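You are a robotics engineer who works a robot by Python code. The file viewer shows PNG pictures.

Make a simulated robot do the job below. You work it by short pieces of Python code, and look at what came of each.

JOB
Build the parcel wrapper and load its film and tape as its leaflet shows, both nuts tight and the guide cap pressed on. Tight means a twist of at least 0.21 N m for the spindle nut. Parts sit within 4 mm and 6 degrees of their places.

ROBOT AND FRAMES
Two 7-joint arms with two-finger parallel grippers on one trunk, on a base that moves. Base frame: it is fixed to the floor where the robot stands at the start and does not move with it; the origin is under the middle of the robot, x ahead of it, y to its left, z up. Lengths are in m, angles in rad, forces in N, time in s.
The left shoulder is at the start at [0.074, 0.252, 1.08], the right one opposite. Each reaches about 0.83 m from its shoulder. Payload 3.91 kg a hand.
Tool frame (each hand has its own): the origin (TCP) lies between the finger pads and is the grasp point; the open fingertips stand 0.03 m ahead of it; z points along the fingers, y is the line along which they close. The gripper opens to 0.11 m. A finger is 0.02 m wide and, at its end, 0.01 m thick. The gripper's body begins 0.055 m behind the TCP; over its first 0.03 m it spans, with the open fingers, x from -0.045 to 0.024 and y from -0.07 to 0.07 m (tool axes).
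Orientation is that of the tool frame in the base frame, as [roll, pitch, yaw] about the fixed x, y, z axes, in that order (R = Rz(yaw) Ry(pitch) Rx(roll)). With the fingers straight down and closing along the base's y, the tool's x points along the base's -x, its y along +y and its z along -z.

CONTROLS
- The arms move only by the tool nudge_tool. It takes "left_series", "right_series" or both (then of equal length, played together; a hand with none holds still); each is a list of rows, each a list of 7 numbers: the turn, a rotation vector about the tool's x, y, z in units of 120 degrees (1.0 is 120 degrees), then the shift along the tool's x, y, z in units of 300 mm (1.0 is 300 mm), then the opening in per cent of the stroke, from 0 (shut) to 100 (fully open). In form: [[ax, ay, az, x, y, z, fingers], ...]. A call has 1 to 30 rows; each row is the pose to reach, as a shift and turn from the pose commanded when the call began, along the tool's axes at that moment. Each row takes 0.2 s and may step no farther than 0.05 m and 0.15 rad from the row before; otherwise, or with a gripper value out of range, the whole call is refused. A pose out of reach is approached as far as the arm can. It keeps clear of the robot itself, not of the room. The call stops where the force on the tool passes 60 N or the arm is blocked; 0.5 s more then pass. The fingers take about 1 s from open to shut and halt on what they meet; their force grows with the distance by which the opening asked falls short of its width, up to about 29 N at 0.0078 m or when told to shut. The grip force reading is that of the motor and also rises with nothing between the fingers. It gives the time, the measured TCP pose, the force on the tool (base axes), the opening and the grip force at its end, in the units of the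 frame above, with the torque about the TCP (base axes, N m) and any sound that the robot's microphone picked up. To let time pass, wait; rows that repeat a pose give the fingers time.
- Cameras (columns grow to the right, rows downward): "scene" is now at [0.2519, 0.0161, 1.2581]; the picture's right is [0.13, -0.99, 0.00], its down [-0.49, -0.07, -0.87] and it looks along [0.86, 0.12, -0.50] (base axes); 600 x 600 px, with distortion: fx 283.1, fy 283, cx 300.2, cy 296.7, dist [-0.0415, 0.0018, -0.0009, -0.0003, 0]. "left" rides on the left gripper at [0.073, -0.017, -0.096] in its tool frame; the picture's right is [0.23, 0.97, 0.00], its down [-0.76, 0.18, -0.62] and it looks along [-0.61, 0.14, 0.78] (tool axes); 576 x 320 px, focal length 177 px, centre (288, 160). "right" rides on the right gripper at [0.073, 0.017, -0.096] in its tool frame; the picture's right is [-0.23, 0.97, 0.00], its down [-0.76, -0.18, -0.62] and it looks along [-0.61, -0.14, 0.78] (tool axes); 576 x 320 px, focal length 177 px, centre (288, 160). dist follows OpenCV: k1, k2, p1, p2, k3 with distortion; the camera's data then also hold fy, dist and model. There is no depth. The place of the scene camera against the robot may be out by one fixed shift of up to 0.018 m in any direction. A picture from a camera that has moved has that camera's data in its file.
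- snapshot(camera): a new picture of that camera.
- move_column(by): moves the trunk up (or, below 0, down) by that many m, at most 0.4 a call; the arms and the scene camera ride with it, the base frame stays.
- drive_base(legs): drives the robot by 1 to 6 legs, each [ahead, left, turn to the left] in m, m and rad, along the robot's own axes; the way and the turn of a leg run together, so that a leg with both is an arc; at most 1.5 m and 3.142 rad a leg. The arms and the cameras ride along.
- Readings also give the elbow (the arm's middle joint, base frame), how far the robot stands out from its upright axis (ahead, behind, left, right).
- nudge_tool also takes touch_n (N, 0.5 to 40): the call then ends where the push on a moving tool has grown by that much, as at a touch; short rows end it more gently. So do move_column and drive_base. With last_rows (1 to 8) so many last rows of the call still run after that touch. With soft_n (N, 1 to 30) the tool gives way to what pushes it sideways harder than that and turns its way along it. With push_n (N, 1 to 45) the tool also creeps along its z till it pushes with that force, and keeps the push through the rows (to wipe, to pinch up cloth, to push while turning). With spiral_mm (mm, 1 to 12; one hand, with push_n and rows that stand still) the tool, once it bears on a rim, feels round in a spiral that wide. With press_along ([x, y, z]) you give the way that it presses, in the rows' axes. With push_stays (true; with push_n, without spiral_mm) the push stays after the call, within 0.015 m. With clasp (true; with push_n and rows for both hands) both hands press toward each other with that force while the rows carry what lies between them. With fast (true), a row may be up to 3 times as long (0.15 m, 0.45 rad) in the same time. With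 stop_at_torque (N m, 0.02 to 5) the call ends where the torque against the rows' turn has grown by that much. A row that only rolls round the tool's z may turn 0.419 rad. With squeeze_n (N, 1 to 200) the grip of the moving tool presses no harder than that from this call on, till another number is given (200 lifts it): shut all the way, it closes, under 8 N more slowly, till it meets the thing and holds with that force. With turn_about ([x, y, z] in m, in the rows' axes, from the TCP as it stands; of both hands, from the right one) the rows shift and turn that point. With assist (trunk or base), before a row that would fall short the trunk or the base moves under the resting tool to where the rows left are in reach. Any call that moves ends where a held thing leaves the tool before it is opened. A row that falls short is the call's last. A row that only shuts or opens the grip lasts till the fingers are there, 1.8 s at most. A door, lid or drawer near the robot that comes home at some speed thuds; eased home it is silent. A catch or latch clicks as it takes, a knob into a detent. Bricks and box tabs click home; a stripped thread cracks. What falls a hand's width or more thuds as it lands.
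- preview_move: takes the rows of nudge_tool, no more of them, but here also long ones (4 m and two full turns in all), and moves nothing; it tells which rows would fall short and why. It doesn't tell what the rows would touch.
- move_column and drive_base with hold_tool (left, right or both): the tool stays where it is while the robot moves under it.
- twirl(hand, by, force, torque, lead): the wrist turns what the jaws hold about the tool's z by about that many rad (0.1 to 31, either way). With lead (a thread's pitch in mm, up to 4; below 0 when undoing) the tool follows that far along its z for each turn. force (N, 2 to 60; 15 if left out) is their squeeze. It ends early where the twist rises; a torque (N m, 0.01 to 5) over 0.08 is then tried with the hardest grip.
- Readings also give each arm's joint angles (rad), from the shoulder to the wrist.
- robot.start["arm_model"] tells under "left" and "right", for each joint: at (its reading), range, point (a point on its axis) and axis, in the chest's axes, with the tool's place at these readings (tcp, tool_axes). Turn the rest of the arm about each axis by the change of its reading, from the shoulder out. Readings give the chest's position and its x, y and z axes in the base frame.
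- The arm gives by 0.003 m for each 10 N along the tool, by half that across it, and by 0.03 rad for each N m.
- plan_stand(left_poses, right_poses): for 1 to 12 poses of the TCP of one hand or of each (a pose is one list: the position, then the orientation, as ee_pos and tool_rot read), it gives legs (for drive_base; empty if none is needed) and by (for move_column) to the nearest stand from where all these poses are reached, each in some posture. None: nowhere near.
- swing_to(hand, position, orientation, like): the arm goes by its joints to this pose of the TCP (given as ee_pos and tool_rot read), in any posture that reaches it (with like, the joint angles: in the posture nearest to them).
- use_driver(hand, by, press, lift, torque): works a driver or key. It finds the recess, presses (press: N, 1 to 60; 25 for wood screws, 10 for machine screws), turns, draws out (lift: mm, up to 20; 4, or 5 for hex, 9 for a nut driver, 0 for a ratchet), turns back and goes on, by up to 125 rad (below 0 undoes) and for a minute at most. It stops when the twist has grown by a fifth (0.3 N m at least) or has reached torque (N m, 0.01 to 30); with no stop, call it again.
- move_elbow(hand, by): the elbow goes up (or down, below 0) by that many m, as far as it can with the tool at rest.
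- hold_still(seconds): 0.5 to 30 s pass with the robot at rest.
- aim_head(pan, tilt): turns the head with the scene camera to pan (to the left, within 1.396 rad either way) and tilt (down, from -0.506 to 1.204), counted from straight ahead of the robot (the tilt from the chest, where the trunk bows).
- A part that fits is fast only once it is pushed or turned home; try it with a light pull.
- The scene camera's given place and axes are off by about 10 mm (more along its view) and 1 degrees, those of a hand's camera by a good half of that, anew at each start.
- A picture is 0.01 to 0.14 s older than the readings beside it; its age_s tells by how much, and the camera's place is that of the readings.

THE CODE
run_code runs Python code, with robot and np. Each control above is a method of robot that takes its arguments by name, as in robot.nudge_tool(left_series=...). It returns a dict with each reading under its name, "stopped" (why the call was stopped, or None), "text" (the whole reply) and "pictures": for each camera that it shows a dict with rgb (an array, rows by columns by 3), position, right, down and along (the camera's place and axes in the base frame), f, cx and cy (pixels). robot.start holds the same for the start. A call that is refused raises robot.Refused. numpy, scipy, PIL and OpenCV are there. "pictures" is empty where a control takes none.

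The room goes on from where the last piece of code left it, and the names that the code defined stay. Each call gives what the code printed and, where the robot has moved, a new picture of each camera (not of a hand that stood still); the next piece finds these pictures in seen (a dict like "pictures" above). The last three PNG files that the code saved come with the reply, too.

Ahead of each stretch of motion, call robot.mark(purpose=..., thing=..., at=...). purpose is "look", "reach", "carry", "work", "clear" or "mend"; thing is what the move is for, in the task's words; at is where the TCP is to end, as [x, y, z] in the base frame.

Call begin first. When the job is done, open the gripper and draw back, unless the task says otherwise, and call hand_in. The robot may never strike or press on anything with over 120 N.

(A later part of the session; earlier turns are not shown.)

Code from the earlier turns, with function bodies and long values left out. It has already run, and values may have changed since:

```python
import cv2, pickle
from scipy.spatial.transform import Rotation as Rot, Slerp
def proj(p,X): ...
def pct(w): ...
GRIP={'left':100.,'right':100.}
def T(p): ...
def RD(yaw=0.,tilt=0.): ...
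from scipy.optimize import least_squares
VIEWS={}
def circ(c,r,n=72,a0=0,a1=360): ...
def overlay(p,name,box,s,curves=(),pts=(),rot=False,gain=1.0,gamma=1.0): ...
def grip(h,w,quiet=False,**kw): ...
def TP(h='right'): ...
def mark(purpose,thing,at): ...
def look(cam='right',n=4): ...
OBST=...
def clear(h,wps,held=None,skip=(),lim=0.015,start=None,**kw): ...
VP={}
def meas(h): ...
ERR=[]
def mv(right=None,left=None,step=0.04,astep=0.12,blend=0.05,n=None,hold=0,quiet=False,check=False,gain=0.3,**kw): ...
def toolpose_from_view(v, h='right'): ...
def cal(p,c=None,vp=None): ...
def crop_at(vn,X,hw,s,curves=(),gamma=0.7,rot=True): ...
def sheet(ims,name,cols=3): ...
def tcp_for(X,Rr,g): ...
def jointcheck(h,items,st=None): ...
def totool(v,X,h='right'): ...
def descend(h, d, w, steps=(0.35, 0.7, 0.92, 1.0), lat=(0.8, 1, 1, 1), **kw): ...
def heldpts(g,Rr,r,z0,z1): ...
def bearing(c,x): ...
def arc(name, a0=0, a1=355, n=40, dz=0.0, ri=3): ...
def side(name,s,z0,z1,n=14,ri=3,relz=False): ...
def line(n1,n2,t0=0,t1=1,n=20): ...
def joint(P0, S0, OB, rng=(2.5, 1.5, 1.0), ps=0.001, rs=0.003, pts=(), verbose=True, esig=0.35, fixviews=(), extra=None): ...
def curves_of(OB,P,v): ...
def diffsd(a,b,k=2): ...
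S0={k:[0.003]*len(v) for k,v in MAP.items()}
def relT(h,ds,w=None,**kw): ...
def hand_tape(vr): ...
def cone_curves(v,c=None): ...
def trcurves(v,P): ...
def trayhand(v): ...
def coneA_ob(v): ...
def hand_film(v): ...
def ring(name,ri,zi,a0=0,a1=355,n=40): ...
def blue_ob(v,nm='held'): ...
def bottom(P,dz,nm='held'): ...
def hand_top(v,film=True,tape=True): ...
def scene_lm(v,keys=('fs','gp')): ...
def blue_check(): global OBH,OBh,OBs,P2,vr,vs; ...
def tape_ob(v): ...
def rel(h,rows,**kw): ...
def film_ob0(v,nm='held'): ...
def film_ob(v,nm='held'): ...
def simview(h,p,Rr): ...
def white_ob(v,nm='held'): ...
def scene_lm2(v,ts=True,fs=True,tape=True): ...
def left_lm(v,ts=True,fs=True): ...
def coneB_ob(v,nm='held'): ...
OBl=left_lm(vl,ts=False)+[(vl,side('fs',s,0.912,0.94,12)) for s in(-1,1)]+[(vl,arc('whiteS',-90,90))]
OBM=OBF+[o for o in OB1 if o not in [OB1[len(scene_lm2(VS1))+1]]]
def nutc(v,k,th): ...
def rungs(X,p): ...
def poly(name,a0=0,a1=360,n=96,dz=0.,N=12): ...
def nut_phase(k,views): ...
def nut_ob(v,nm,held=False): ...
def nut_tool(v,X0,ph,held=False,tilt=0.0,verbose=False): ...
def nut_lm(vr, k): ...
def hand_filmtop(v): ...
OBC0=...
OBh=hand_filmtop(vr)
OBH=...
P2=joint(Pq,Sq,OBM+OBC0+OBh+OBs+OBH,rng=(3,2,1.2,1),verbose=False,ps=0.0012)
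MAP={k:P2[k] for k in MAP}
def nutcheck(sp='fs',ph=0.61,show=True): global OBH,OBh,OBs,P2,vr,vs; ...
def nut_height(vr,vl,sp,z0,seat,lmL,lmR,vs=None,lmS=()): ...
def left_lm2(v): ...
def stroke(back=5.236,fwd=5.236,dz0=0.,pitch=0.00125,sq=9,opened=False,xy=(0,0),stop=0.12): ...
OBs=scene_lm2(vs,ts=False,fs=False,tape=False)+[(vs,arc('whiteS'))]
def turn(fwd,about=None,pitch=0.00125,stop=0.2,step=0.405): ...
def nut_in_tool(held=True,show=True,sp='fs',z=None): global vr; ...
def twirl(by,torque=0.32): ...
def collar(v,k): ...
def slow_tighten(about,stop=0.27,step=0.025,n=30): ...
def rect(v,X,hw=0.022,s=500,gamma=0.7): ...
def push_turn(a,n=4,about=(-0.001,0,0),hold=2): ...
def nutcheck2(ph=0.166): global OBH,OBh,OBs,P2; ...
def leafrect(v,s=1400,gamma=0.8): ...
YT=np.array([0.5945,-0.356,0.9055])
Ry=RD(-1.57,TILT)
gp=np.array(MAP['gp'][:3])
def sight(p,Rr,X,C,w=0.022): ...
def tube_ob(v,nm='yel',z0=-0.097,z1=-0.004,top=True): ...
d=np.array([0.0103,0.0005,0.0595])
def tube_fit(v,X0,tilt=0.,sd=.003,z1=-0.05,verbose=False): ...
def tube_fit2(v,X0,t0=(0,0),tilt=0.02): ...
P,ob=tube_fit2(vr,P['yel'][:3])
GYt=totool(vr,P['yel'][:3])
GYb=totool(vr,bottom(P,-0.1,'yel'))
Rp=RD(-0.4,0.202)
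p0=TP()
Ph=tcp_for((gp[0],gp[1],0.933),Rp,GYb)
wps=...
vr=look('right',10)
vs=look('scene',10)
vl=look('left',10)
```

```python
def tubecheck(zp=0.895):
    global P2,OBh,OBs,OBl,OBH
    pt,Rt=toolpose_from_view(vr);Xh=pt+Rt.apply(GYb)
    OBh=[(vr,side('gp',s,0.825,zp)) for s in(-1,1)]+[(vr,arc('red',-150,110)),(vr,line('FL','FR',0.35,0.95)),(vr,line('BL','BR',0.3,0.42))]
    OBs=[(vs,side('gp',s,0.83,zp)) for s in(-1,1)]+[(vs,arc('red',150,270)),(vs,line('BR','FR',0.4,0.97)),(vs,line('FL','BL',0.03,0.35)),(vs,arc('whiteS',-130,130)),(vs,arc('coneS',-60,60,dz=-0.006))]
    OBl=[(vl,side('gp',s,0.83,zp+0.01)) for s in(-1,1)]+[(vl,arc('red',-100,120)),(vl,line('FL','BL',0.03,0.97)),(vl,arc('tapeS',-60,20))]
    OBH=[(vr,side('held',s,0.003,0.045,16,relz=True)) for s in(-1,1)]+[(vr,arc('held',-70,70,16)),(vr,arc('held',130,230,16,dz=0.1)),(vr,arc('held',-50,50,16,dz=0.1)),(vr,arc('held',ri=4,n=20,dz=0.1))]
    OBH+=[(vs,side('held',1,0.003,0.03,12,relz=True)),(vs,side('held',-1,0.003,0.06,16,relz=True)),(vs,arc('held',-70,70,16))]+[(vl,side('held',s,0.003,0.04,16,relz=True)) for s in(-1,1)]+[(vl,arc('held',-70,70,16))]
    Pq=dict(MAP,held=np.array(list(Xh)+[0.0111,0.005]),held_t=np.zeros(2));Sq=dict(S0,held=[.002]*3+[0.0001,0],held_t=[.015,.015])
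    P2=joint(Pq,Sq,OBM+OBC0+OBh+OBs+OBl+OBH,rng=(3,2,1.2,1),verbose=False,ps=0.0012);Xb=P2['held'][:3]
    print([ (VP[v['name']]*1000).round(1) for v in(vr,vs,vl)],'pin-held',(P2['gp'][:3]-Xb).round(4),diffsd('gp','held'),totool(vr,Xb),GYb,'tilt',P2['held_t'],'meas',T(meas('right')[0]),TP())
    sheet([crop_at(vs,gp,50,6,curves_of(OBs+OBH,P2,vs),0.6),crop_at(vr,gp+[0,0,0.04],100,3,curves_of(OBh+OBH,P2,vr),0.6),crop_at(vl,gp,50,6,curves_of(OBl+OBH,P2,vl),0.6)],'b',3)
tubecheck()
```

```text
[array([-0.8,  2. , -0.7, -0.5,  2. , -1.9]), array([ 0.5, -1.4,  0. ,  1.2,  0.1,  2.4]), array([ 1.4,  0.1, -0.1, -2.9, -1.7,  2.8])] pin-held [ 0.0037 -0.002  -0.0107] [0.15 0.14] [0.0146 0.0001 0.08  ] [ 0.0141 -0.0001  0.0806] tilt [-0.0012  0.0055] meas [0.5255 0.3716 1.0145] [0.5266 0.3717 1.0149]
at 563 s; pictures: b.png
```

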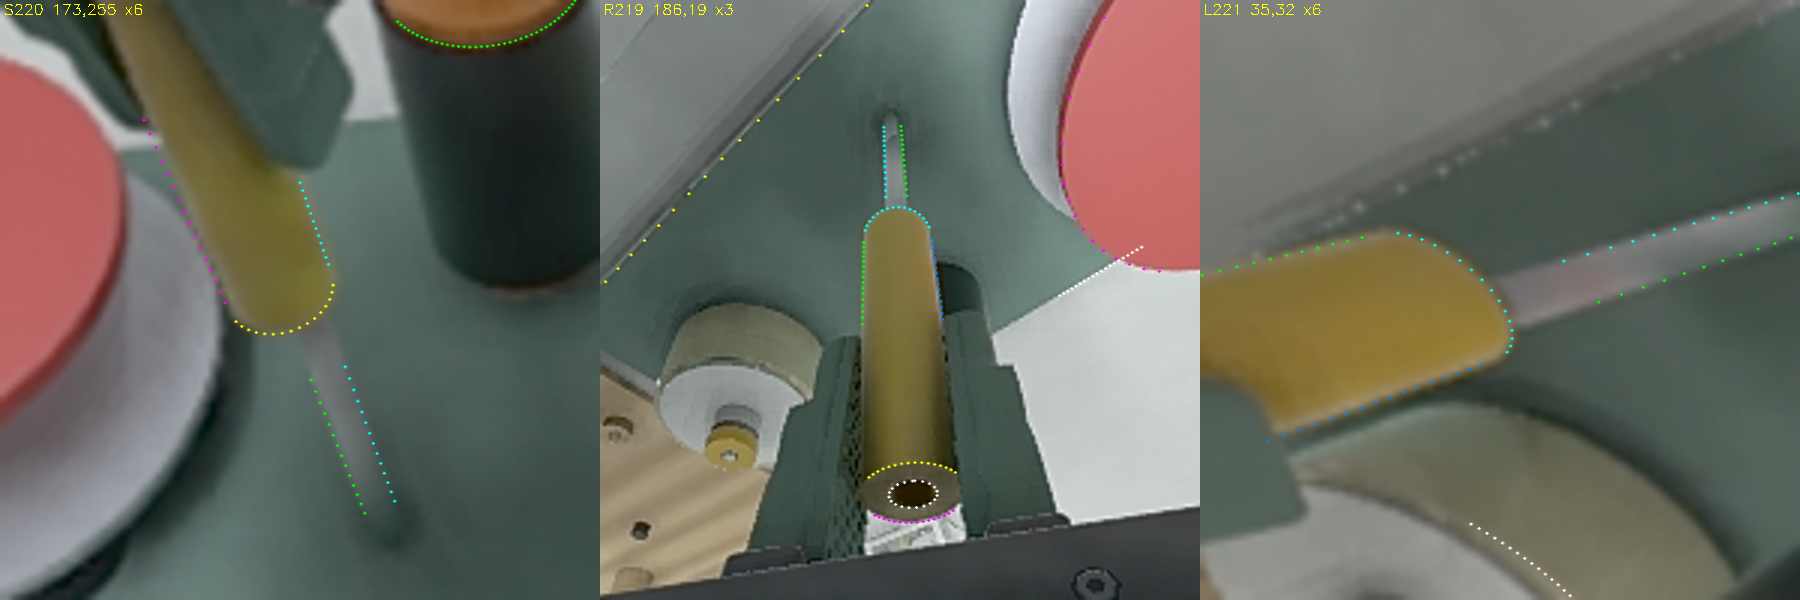

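```python
r=relT('right',[(0.0022,-0.0015,-0.003),(0.0028,-0.0019,-0.006)],touch_n=3)
vr=look('right',10);vs=look('scene',10);vl=look('left',10)
tubecheck()
```

```text
t=564.2 stop=None
 right T[0.5294 0.3697 1.0089] rv[-0.04  -0.198 -0.396] F[-0.   0.7 -1.2] M[0.   0.01 0.02] w 0.0213 ff 19.7 elbow[0.49 0.08 1.19] q7 -1.107
[array([-0.9,  0.5, -0.1,  0.1,  0.9, -1.7]), array([-0.2, -0.7, -0.1,  0.1, -1. ,  1.9]), array([ 2. , -1.4, -0.5,  2.2,  1.6,  3.4])] pin-held [ 0.0005 -0.     -0.003 ] [0.14 0.14] [0.0144 0.0001 0.0804] [ 0.0141 -0.0001  0.0806] tilt [-0.0003  0.0037] meas [0.5296 0.3693 1.0086] [0.5294 0.3697 1.0089]
at 564 s; pictures: scene, right, b.png
```

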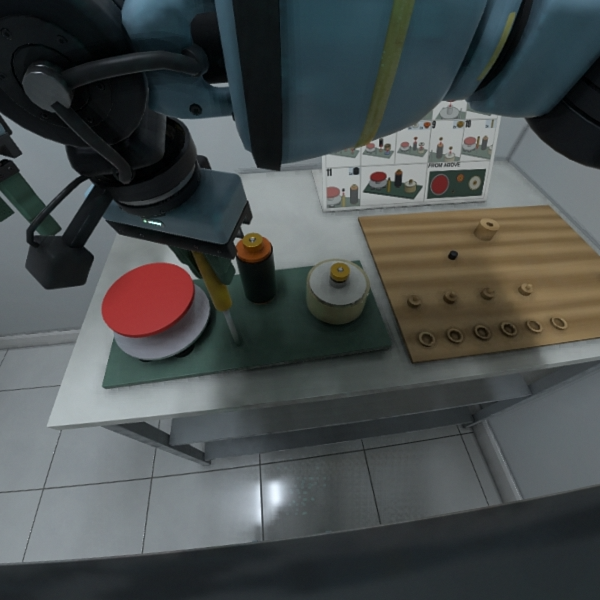

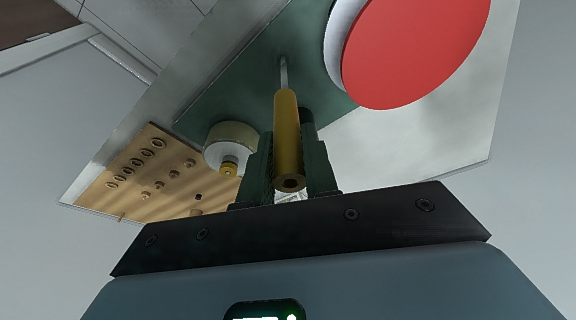

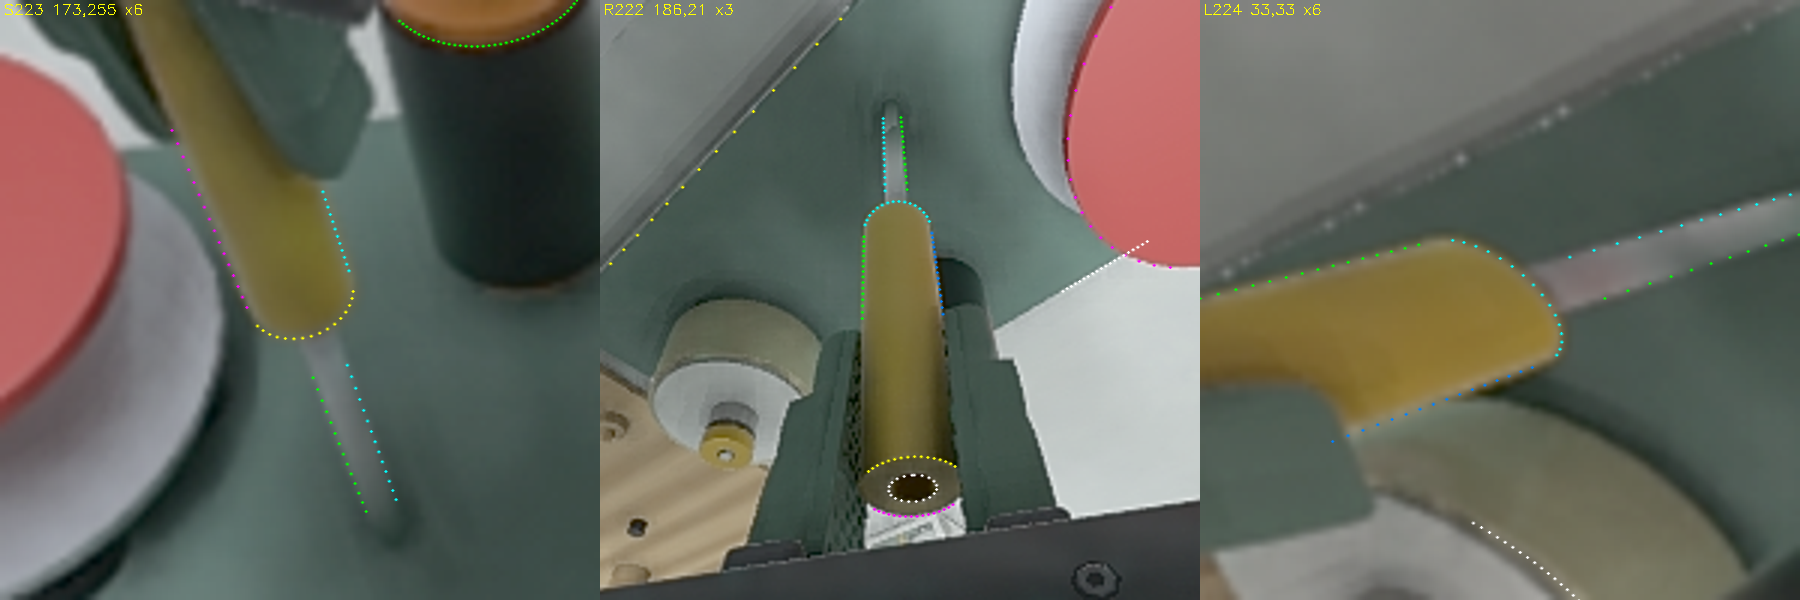

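```python
z0=meas('right')[0][2]
zs=[0.002,0.004,0.006,0.009]+[0.009+0.005*k for k in range(1,21)]+[0.112,0.114,0.116,0.118]
r=relT('right',[(0.0005,-0.0002,-z) for z in zs],touch_n=4)
print('sank',z0-meas('right')[0][2],T(meas('right')[0]))
vr=look('right',10);vs=look('scene',10);vl=look('left',10)
X=gp-[0,0,0.05]
sheet([crop_at(vs,X,50,6,(),0.6),crop_at(vr,X,100,3,(),0.6),crop_at(vl,X,60,5,(),0.6)],'b',3)
```

```text
t=570.5 stop=stopped in row 28 (right hand): the force on the tool changed by as much as was asked; the commanded pose now lies on the row's line, as far along as the tool got
 right T[0.5309 0.3703 0.8949] rv[-0.039 -0.197 -0.393] F[ 0.7 -1.   0. ] M[ 0.   -0.03  0.01] w 0.0213 ff 19.4 elbow[0.5  0.08 1.13] q7 -1.04
sank 0.11369999999999991 [0.5309 0.3703 0.8949]
at 571 s; pictures: scene, right, b.png
```

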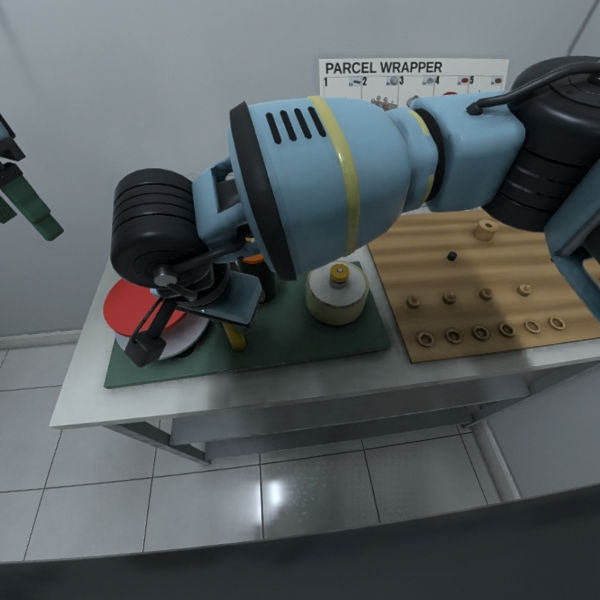

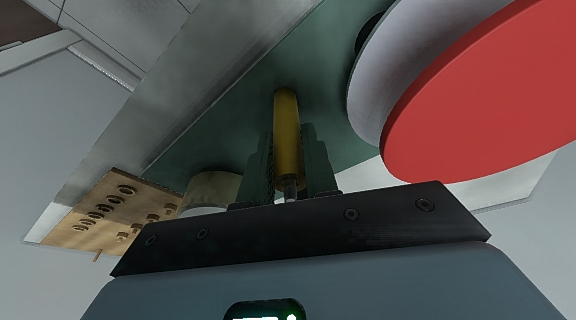

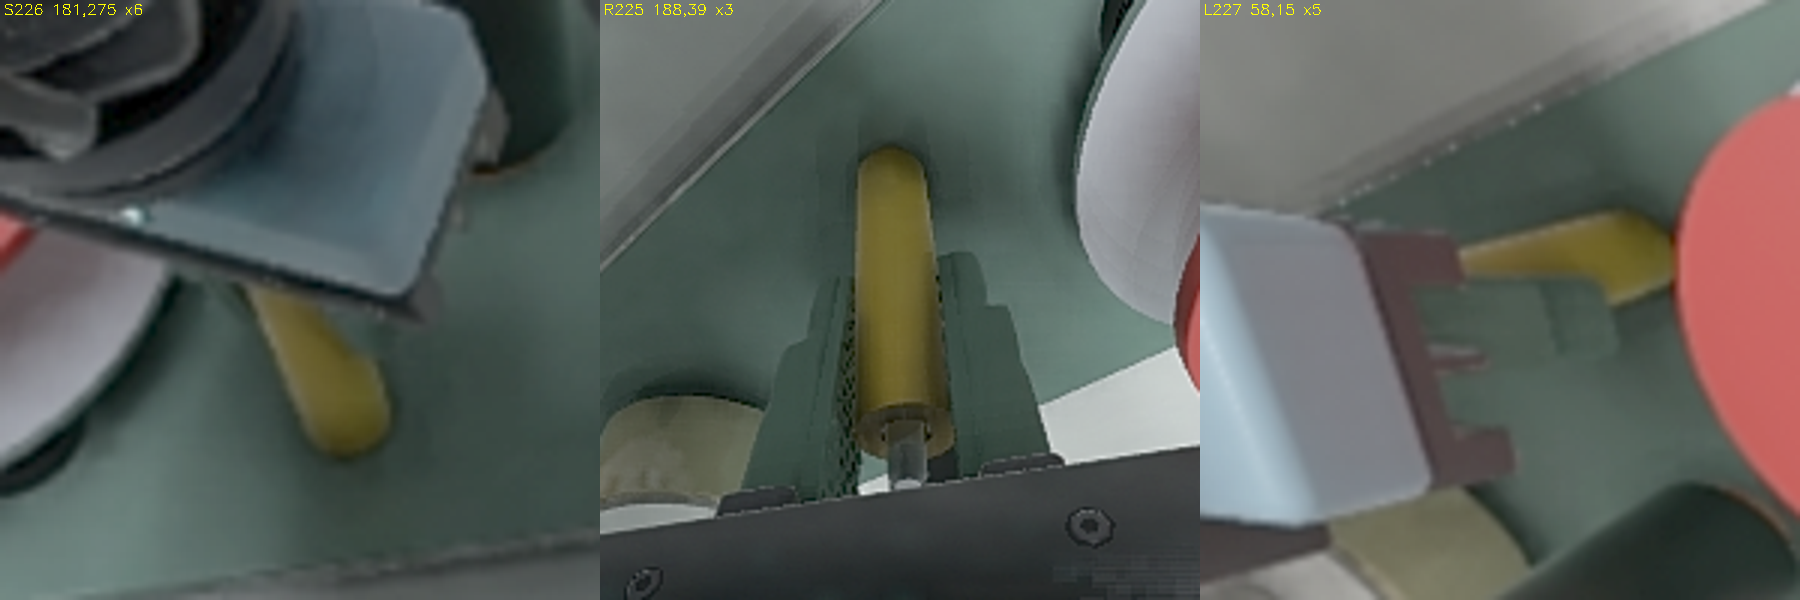

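```python
C0=np.array([0.681,-0.062,0.82]);c=[]
for k,v in VIEWS.items():
    cc=cal(v);u=proj(cc,C0);H,Wd=v['rgb'].shape[:2];dv=(C0-cc['position'])
    if np.dot(dv,cc['along'])>0 and 10<u[0]<Wd-10 and 10<u[1]<(215 if k[0]!='S' else 590): c.append((round(float(np.dot(dv,cc['along']))/v['f']*1000,3),k,u.round()))
c.sort(key=lambda x:x[0]);print(c[:24])
Pc=dict(cap=np.array([*C0,0.0075]))
ims=[]
for _,k,_ in c[:12]:
    v=VIEWS[k];cv=[arc('cap')(Pc,cal(v)),arc('cap',-90,90,dz=-0.015)(Pc,cal(v))]
    ims.append(crop_at(v,C0-[0,0,0.007],22,9,cv,0.5))
sheet(ims,'a',4)
overlay(vr,'b',(255,150,325,215),12,(),gamma=0.6)
```

```text
[(0.559, 'L56', array([322.,  86.])), (0.6, 'L59', array([324.,  60.])), (0.615, 'R69', array([234.,  34.])), (0.618, 'R67', array([233.,  36.])), (0.62, 'R45', array([378.,  41.])), (0.621, 'R44', array([379.,  39.])), (0.621, 'R47', array([379.,  45.])), (0.624, 'R43', array([379.,  43.])), (0.635, 'R46', array([377.,  40.])), (0.637, 'R148', array([102.,  84.])), (0.722, 'L54', array([315.,  65.])), (0.752, 'R65', array([243.,  34.])), (0.756, 'R128', array([134.,  79.])), (0.759, 'R145', array([134.,  78.])), (0.772, 'R72', array([247.,  44.])), (0.773, 'R41', array([364.,  43.])), (0.913, 'R198', array([365., 178.])), (0.913, 'R199', array([365., 178.])), (0.914, 'R166', array([317., 172.])), (0.916, 'R167', array([316., 175.])), (0.998, 'R197', array([360., 164.])), (1.025, 'R119', array([536., 112.])), (1.027, 'L70', array([259., 178.])), (1.029, 'R155', array([420., 169.]))]
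at 571 s; pictures: a.png, b.png
```

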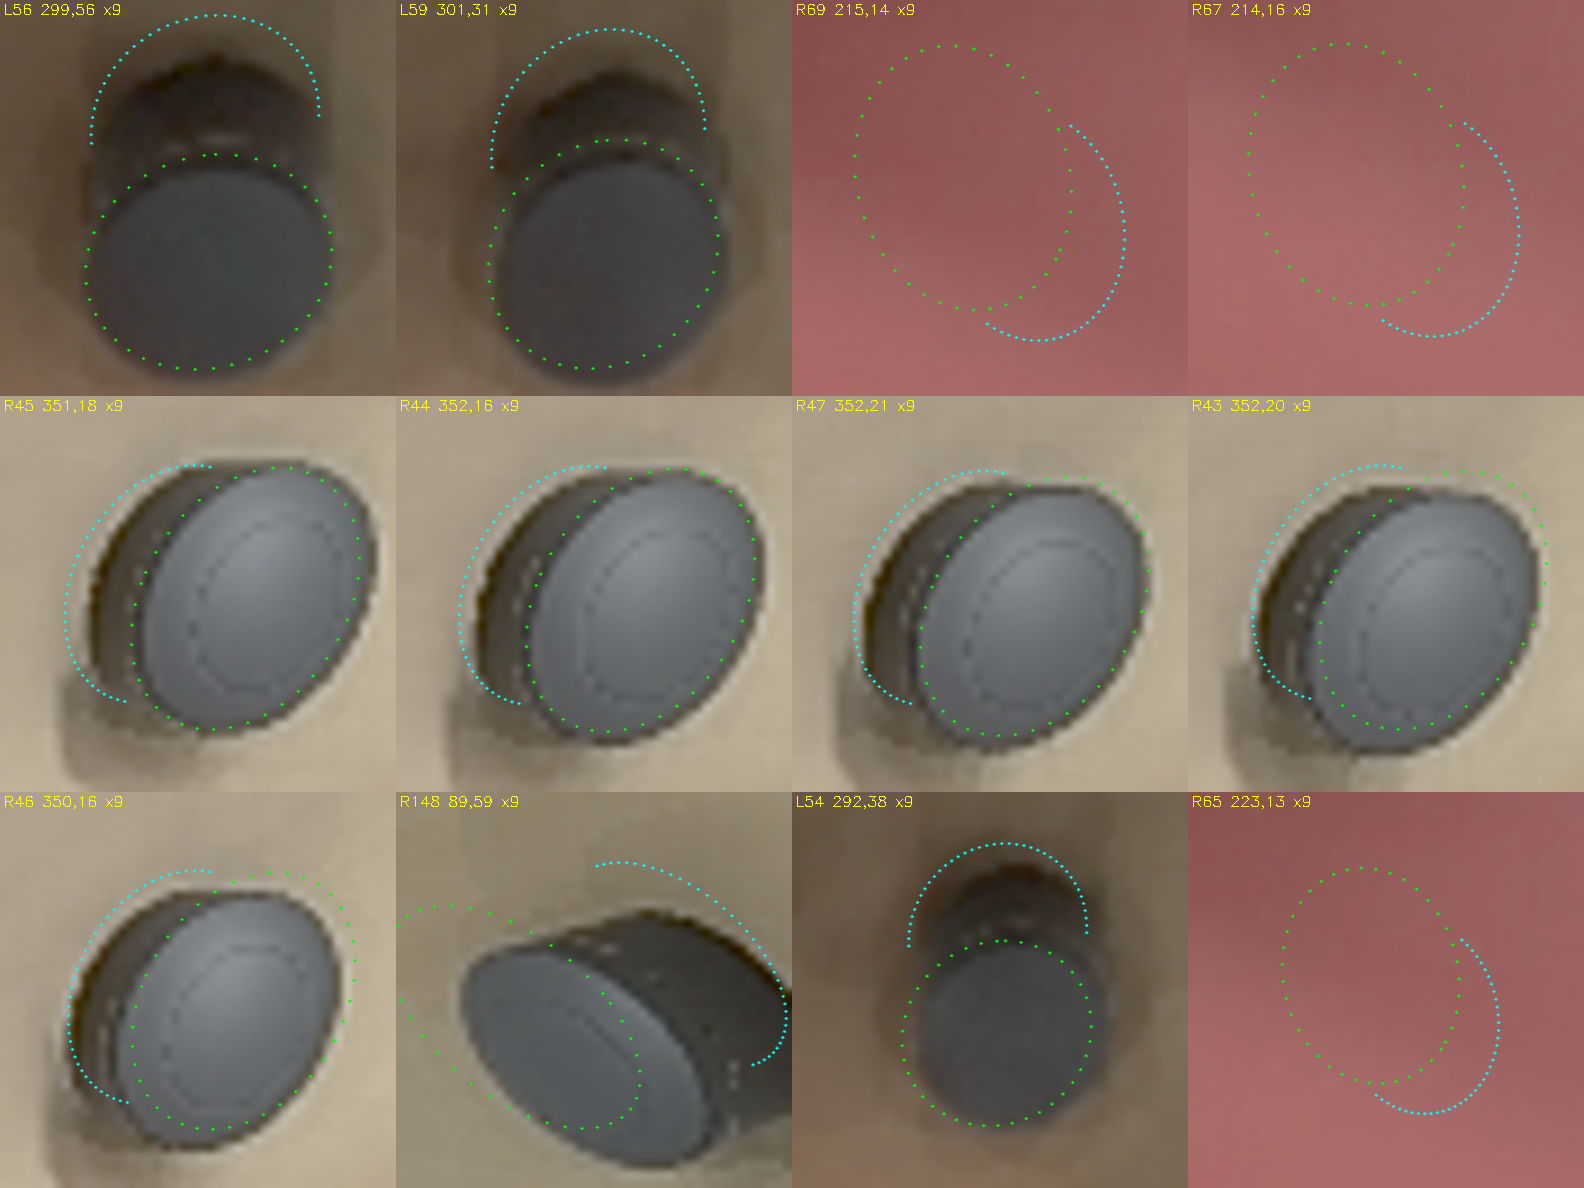

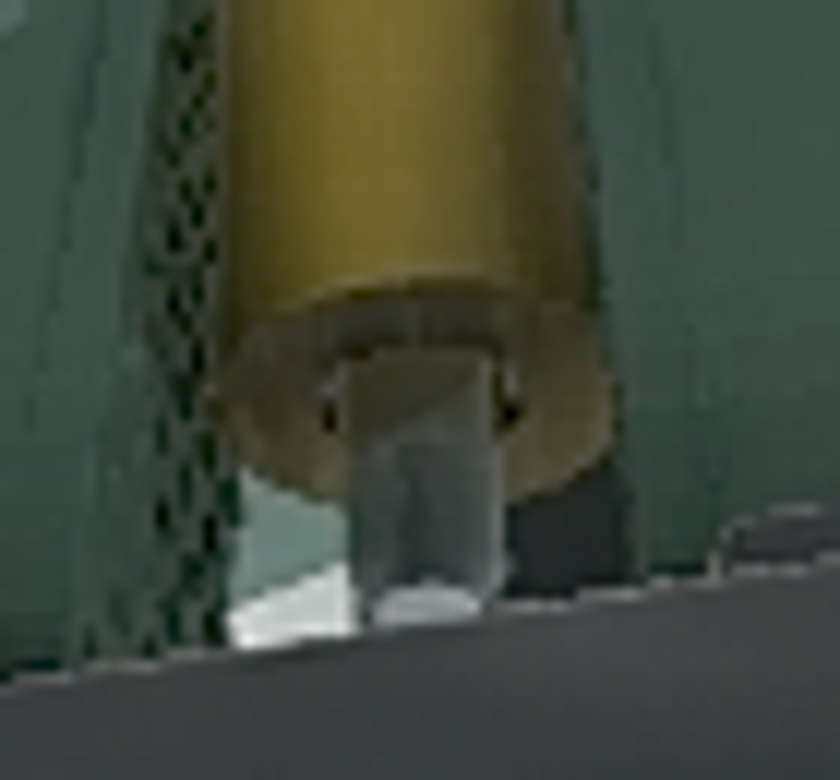

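```python
def arcH(name,a0,a1,n=20):
    def f(P,c):
        x=P[name];b=bearing(c,x);X=circ([0,0,-x[4]],x[3],n,b+a0,b+a1)
        if name+'_t' in P: X=Rot.from_rotvec([*P[name+'_t'],0]).apply(X)
        return X+x[:3]
    return f
def cap_ob(v,nm='cap'): return [(v,arc(nm,100,260,20)),(v,arcH(nm,-75,75))]
ims=[]
for k in ['R148','R128','R145','R45','R47','R198','R166','R197']:
    v=VIEWS[k];best=None
    # start from the dark blob
    cc=cal(v);u=proj(cc,C0-[0,0,0.006]).astype(int);g_=v['rgb'].astype(float);sub=g_[max(u[1]-25,0):u[1]+25,u[0]-25:u[0]+25]
    m=(sub[...,0]-sub[...,2]<6)&(np.abs(sub[...,1]-sub[...,2])<8)&(sub.mean(2)<130);n_,lab,st_,cen=cv2.connectedComponentsWithStats(m.astype(np.uint8));j=1+np.argmax(st_[1:,4]);uc=cen[j]+[u[0]-25,max(u[1]-25,0)]
    s=least_squares(lambda x:proj(cc,np.array([x[0],x[1],0.8125]))-uc,C0[:2]).x
    Pq=dict(cap=np.array([s[0],s[1],0.818,0.0075,0.013]));Sq=dict(cap=[.002,.002,.0003,.0005,.002]);ob=cap_ob(v)
    P=joint(Pq,Sq,ob,rng=(3,2,1.2,1),fixviews=(k,),verbose=False);print(k,P['cap'].round(4))
    ims.append(crop_at(v,P['cap'][:3]-[0,0,0.006],25,8,curves_of(ob,P,v),0.5))
sheet(ims,'a',4)
pt,Rt=toolpose_from_view(vr);Xt=pt+Rt.apply(GYt)
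cv=[circ(Xt,0.0111,40,0,360)]+[circ(Xt+[0,0,h],0.004,12,bearing(cal(vr),Xt)-70,bearing(cal(vr),Xt)+70) for h in(0,0.005,0.009,0.011,0.013)];print(Xt)
overlay(vr,'b',(255,150,325,215),12,cv,gamma=0.6)
```

```text
R148 [ 0.6847 -0.0615  0.818   0.0079  0.0119]
R128 [ 0.6833 -0.0615  0.818   0.0078  0.0117]
R145 [ 0.6839 -0.0616  0.818   0.0079  0.0118]
R45 [ 0.6823 -0.0606  0.818   0.0079  0.0121]
R47 [ 0.6824 -0.0618  0.818   0.0078  0.012 ]
R198 [ 0.712  -0.0496  0.818   0.0075  0.0137]
R166 [ 0.6831 -0.0621  0.818   0.0078  0.0118]
R197 [ 0.6843 -0.0611  0.818   0.0074  0.0133]
[0.5312 0.3695 0.9118]
at 571 s; pictures: a.png, b.png
```

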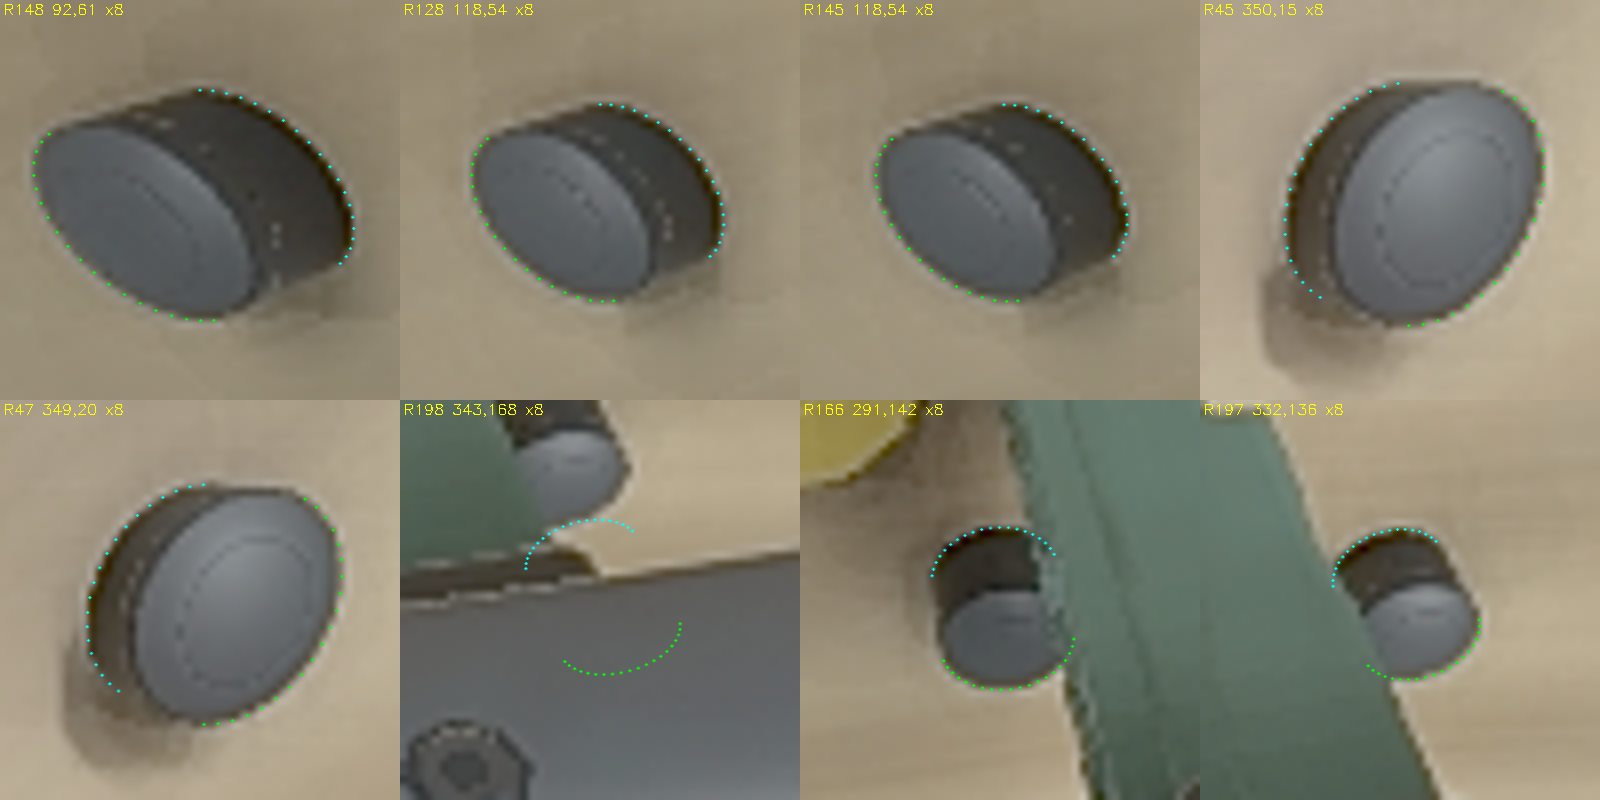

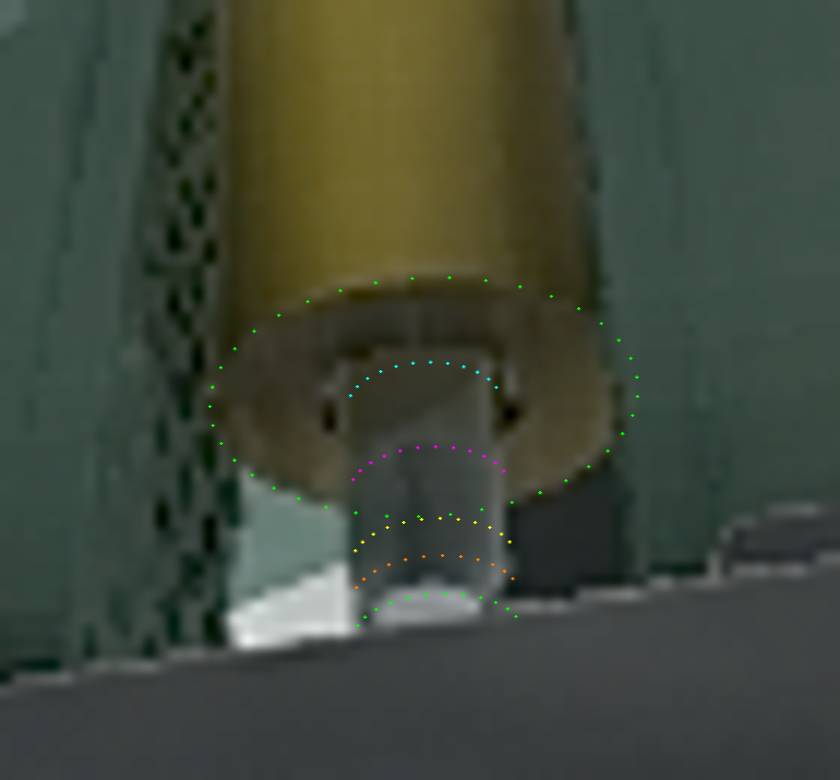

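```python
OBST['yellowS']=(0.5301,0.3709,0.0115,0.81,0.912);OBST['cap']=(0.683,-0.0615,0.008,0.8,0.818)
CP=np.array([0.683,-0.0615,0.818]);Rc=RD(-0.45);GC=np.array([0,0,0.0205]);Pgc=tcp_for(CP,Rc,GC)
p0=TP()
def capway(p0): return [((p0[0],p0[1],0.985),None,0.036),((0.575,0.18,0.985),RD(-0.43,0.1),0.034),((Pgc[0]-0.003,Pgc[1]+0.008,0.915),Rc,0.032),((Pgc[0],Pgc[1],Pgc[2]+0.02),Rc,0.032)]
g0=GRIP['right'];GRIP['right']=pct(0.036);clear('right',capway(p0),lim=0.025,blend=0.03);mv(right=capway(p0),blend=0.03,check='only');GRIP['right']=g0
jointcheck('right',[('cap',Pgc,Rc),('pin',np.array([0.53,0.371,0.95]),Rc)])
mark('clear','yellow guide roller',(p0[0],p0[1],0.985))
r=grip('right',0.036)
mark('reach','guide cap',tuple(Pgc))
r=mv(right=capway(p0),blend=0.03,check=True)
vr=look('right',12)
def cap_fit(v,X0,sz=0.0006,held=False,tilt=0.):
    Pq=dict(cap=np.array([*X0,0.0079,0.0119]),cap_t=np.zeros(2));Sq=dict(cap=[.003,.003,sz,.0001,.0001],cap_t=[tilt,tilt])
    ob=[(v,arc('cap',125,235,20)),(v,arcH('cap',-55,55))] if held else cap_ob(v)+[(v,side('cap',s,-0.011,-0.001,8,relz=True)) for s in(-1,1)]
    P=joint(Pq,Sq,ob,rng=(4,2.5,1.5,1),fixviews=(v['name'],),verbose=False);return P,ob
P,ob=cap_fit(vr,CP);print(P['cap'],totool(vr,P['cap'][:3]),T(meas('right')[0]),TP())
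sheet([crop_at(vr,P['cap'][:3],40,10,curves_of(ob,P,vr),0.6)],'b',1)
```

```text
clearance {'guide': (0.0137, 'fing1', array([0.531, 0.37 , 0.902])), 'red': (0.0243, 'fing1', array([0.531, 0.37 , 0.902])), 'cap': (0.0132, 'tip-1', array([ 0.683, -0.062,  0.858])), 'yellowS': (0.0063, 'tip1', array([0.531, 0.37 , 0.937]))}
16 every row is in reach
cap [ 1.93  0.88 -1.54  1.36 -1.65  1.46 -2.22] 0.0001 elbow [ 0.4  -0.17  1.06] wrist [ 0.68 -0.06  1.03]
pin [ 2.14  0.09 -1.51  1.67 -1.51  1.63 -1.12] 0.0 elbow [0.5  0.06 1.12] wrist [0.53 0.37 1.14]
t=571.1 stop=None
 right T[0.5309 0.3703 0.8949] rv[-0.039 -0.197 -0.393] F[-0.1  0.2 -0.1] M[0.02 0.   0.06] w 0.0364 ff 0.1 elbow[0.5  0.08 1.13] q7 -1.038
 * left_mean force: [0.12, -0.16, -0.13]
 * right_mean force: [-0.56, -0.07, -0.22]
t=574.8 stop=None
 right T[ 0.6814 -0.0619  0.8592] rv[-0.001 -0.001 -0.452] F[-0.6 -0.3  0. ] M[ 0.04 -0.01 -0.01] w 0.0316 ff 0.1 elbow[ 0.4  -0.18  1.09] q7 -2.206
[ 0.6837 -0.0626  0.8179  0.0078  0.0119] [-0.004   0.001   0.0417] [ 0.6808 -0.0619  0.8592] [ 0.6814 -0.0619  0.8592]
at 575 s; pictures: scene, right, b.png
```

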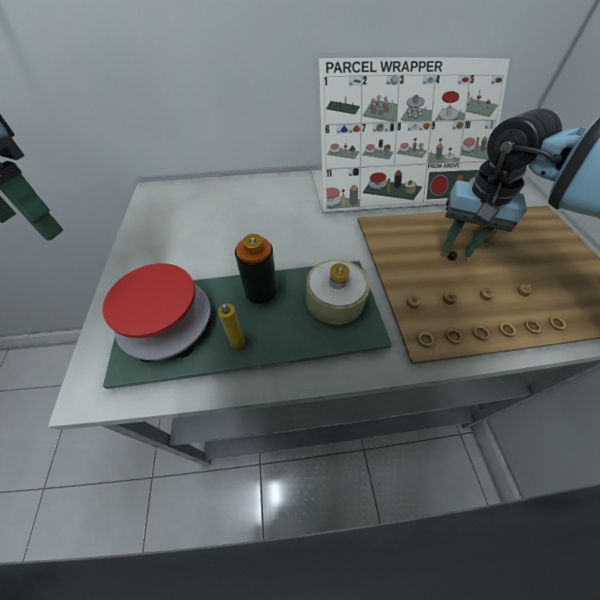

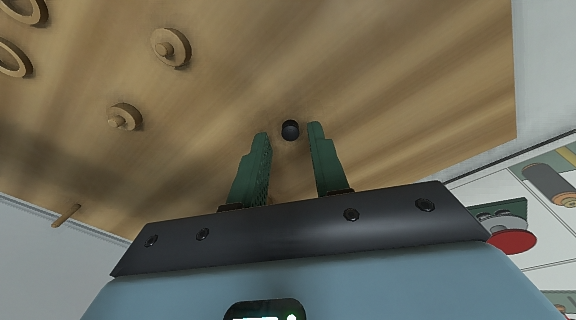

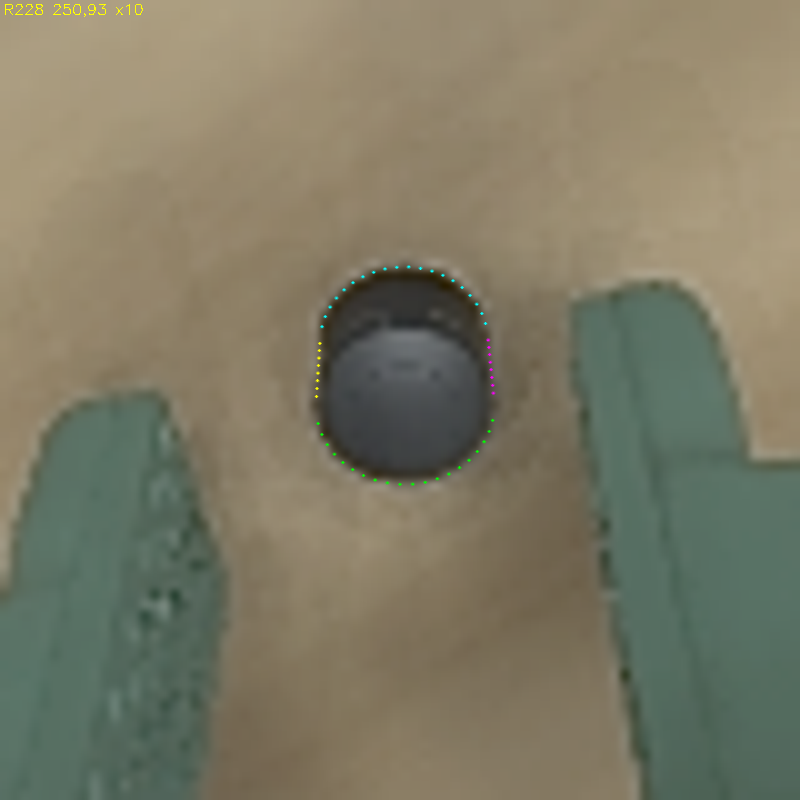

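```python
r=descend('right',np.array([-0.0033,0.0009,0.0208]),0.030,touch_n=5)
assert not r['stopped']
vr=look('right',12);P,ob=cap_fit(vr,P['cap'][:3]);g=totool(vr,P['cap'][:3]);print(P['cap'],g,T(meas('right')[0]))
im1=crop_at(vr,P['cap'][:3],35,10,curves_of(ob,P,vr),0.6)
if abs(g[0])<0.0018 and abs(g[1])<0.0015:
    r=grip('right',0,squeeze_n=200)
    vr=look('right',16);P,ob=cap_fit(vr,P['cap'][:3],held=True);GCt=totool(vr,P['cap'][:3]);print('held',P['cap'],GCt)
vs=look('scene',10)
sheet([im1,crop_at(vr,P['cap'][:3],35,10,curves_of(ob,P,vr),0.6),crop_at(vs,P['cap'][:3],25,14,(),0.6)],'b',3)
```

```text
t=576.1 stop=None
 right T[ 0.6847 -0.0626  0.8385] rv[-0.001 -0.002 -0.453] F[0.5 0.5 0.4] M[ 0.01  0.01 -0.02] w 0.0296 ff 0.0 elbow[ 0.4  -0.17  1.08] q7 -2.213
[ 0.6842 -0.0629  0.8178  0.0079  0.0119] [-0.0009  0.0001  0.0206] [ 0.6848 -0.0625  0.8388]
t=576.7 stop=None
 right T[ 0.6847 -0.0626  0.8385] rv[-0.001 -0.002 -0.453] F[0.6 0.3 0.6] M[ 0.01  0.02 -0.03] w 0.0152 ff 29.0 elbow[ 0.4  -0.17  1.08] q7 -2.213
 * left_mean force: [-0.07, -0.26, -0.12]
 * right_mean force: [0.02, -0.21, 0.13]
held [ 0.6842 -0.063   0.8177  0.0079  0.0119] [-0.0009 -0.      0.0207]
at 577 s; pictures: scene, right
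```

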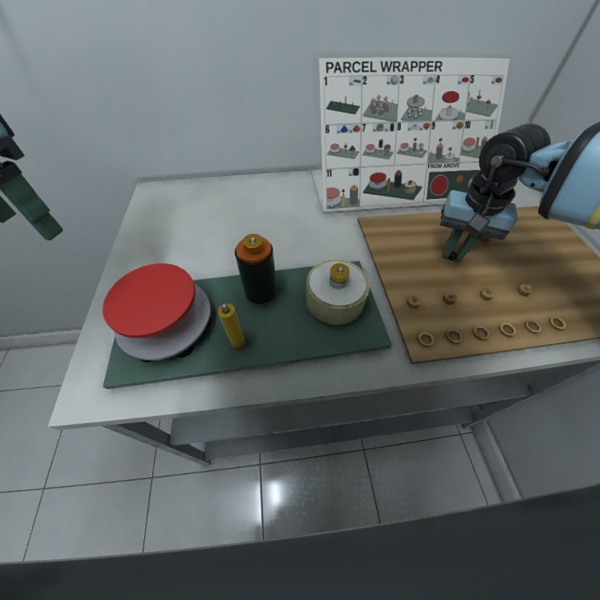

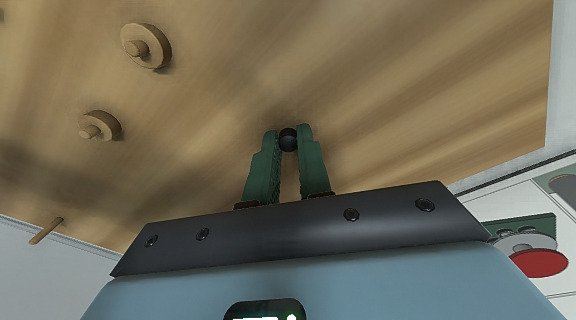

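```python
sheet([im1,crop_at(vr,P['cap'][:3],35,10,curves_of(ob,P,vr),0.6)],'a',2)
OBST.pop('cap',None)
GCb=GCt+[0,0,0.012];p0=TP()
Ph=tcp_for((gp[0],gp[1],0.924+0.008),Rc,GCb);print(Ph)
wps=[((p0[0],p0[1],0.90),None,None),((0.61,0.12,0.985),None,None),((Ph[0],Ph[1],Ph[2]+0.022),Rc,None),(tuple(Ph),Rc,None)]
clear('right',wps,held=heldpts(GCb,Rc,0.008,0,0.012),lim=0.04,blend=0.04);mv(right=wps,blend=0.04,check='only')
```

```text
[0.5293 0.3713 0.9647]
clearance {'guide': (0.009, 'held', array([0.529, 0.371, 0.965])), 'yellowS': (0.02, 'held', array([0.529, 0.371, 0.965])), 'table': (0.01, 'held', array([ 0.685, -0.063,  0.846]))}
15 every row is in reach
at 577 s; pictures: scene, a.png
```

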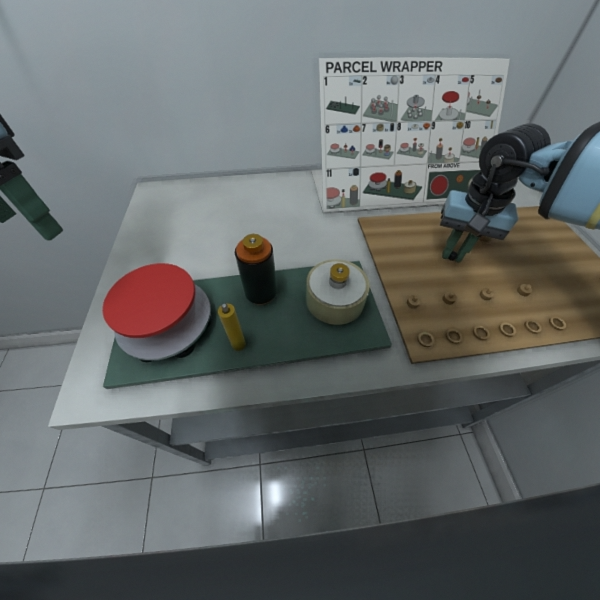

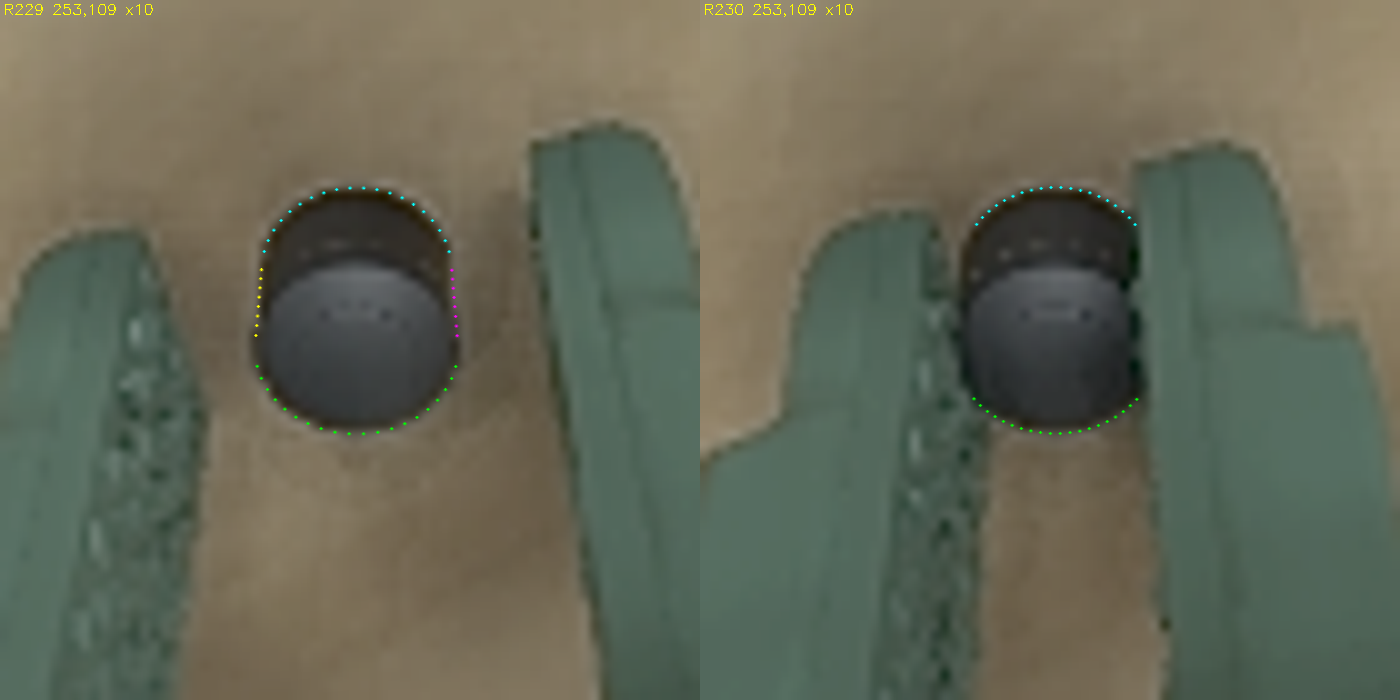

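```python
mark('carry','guide cap',tuple(Ph-[0,0,0.009]))
r=mv(right=wps,blend=0.04,check=True)
vr=look('right',14);vs=look('scene',12);vl=look('left',14)
sheet([crop_at(vs,gp,30,10,(),0.6),crop_at(vr,gp,50,6,(),0.6),crop_at(vl,gp,30,10,(),0.6)],'c',3)
```

```text
t=580.1 stop=None
 right T[0.5302 0.3715 0.9637] rv[-0.001 -0.001 -0.452] F[ 0.1  0.4 -0.8] M[ 0.02 -0.05 -0.03] w 0.0152 ff 28.9 elbow[0.5  0.07 1.16] q7 -1.124
at 580 s; pictures: scene, right, c.png
```

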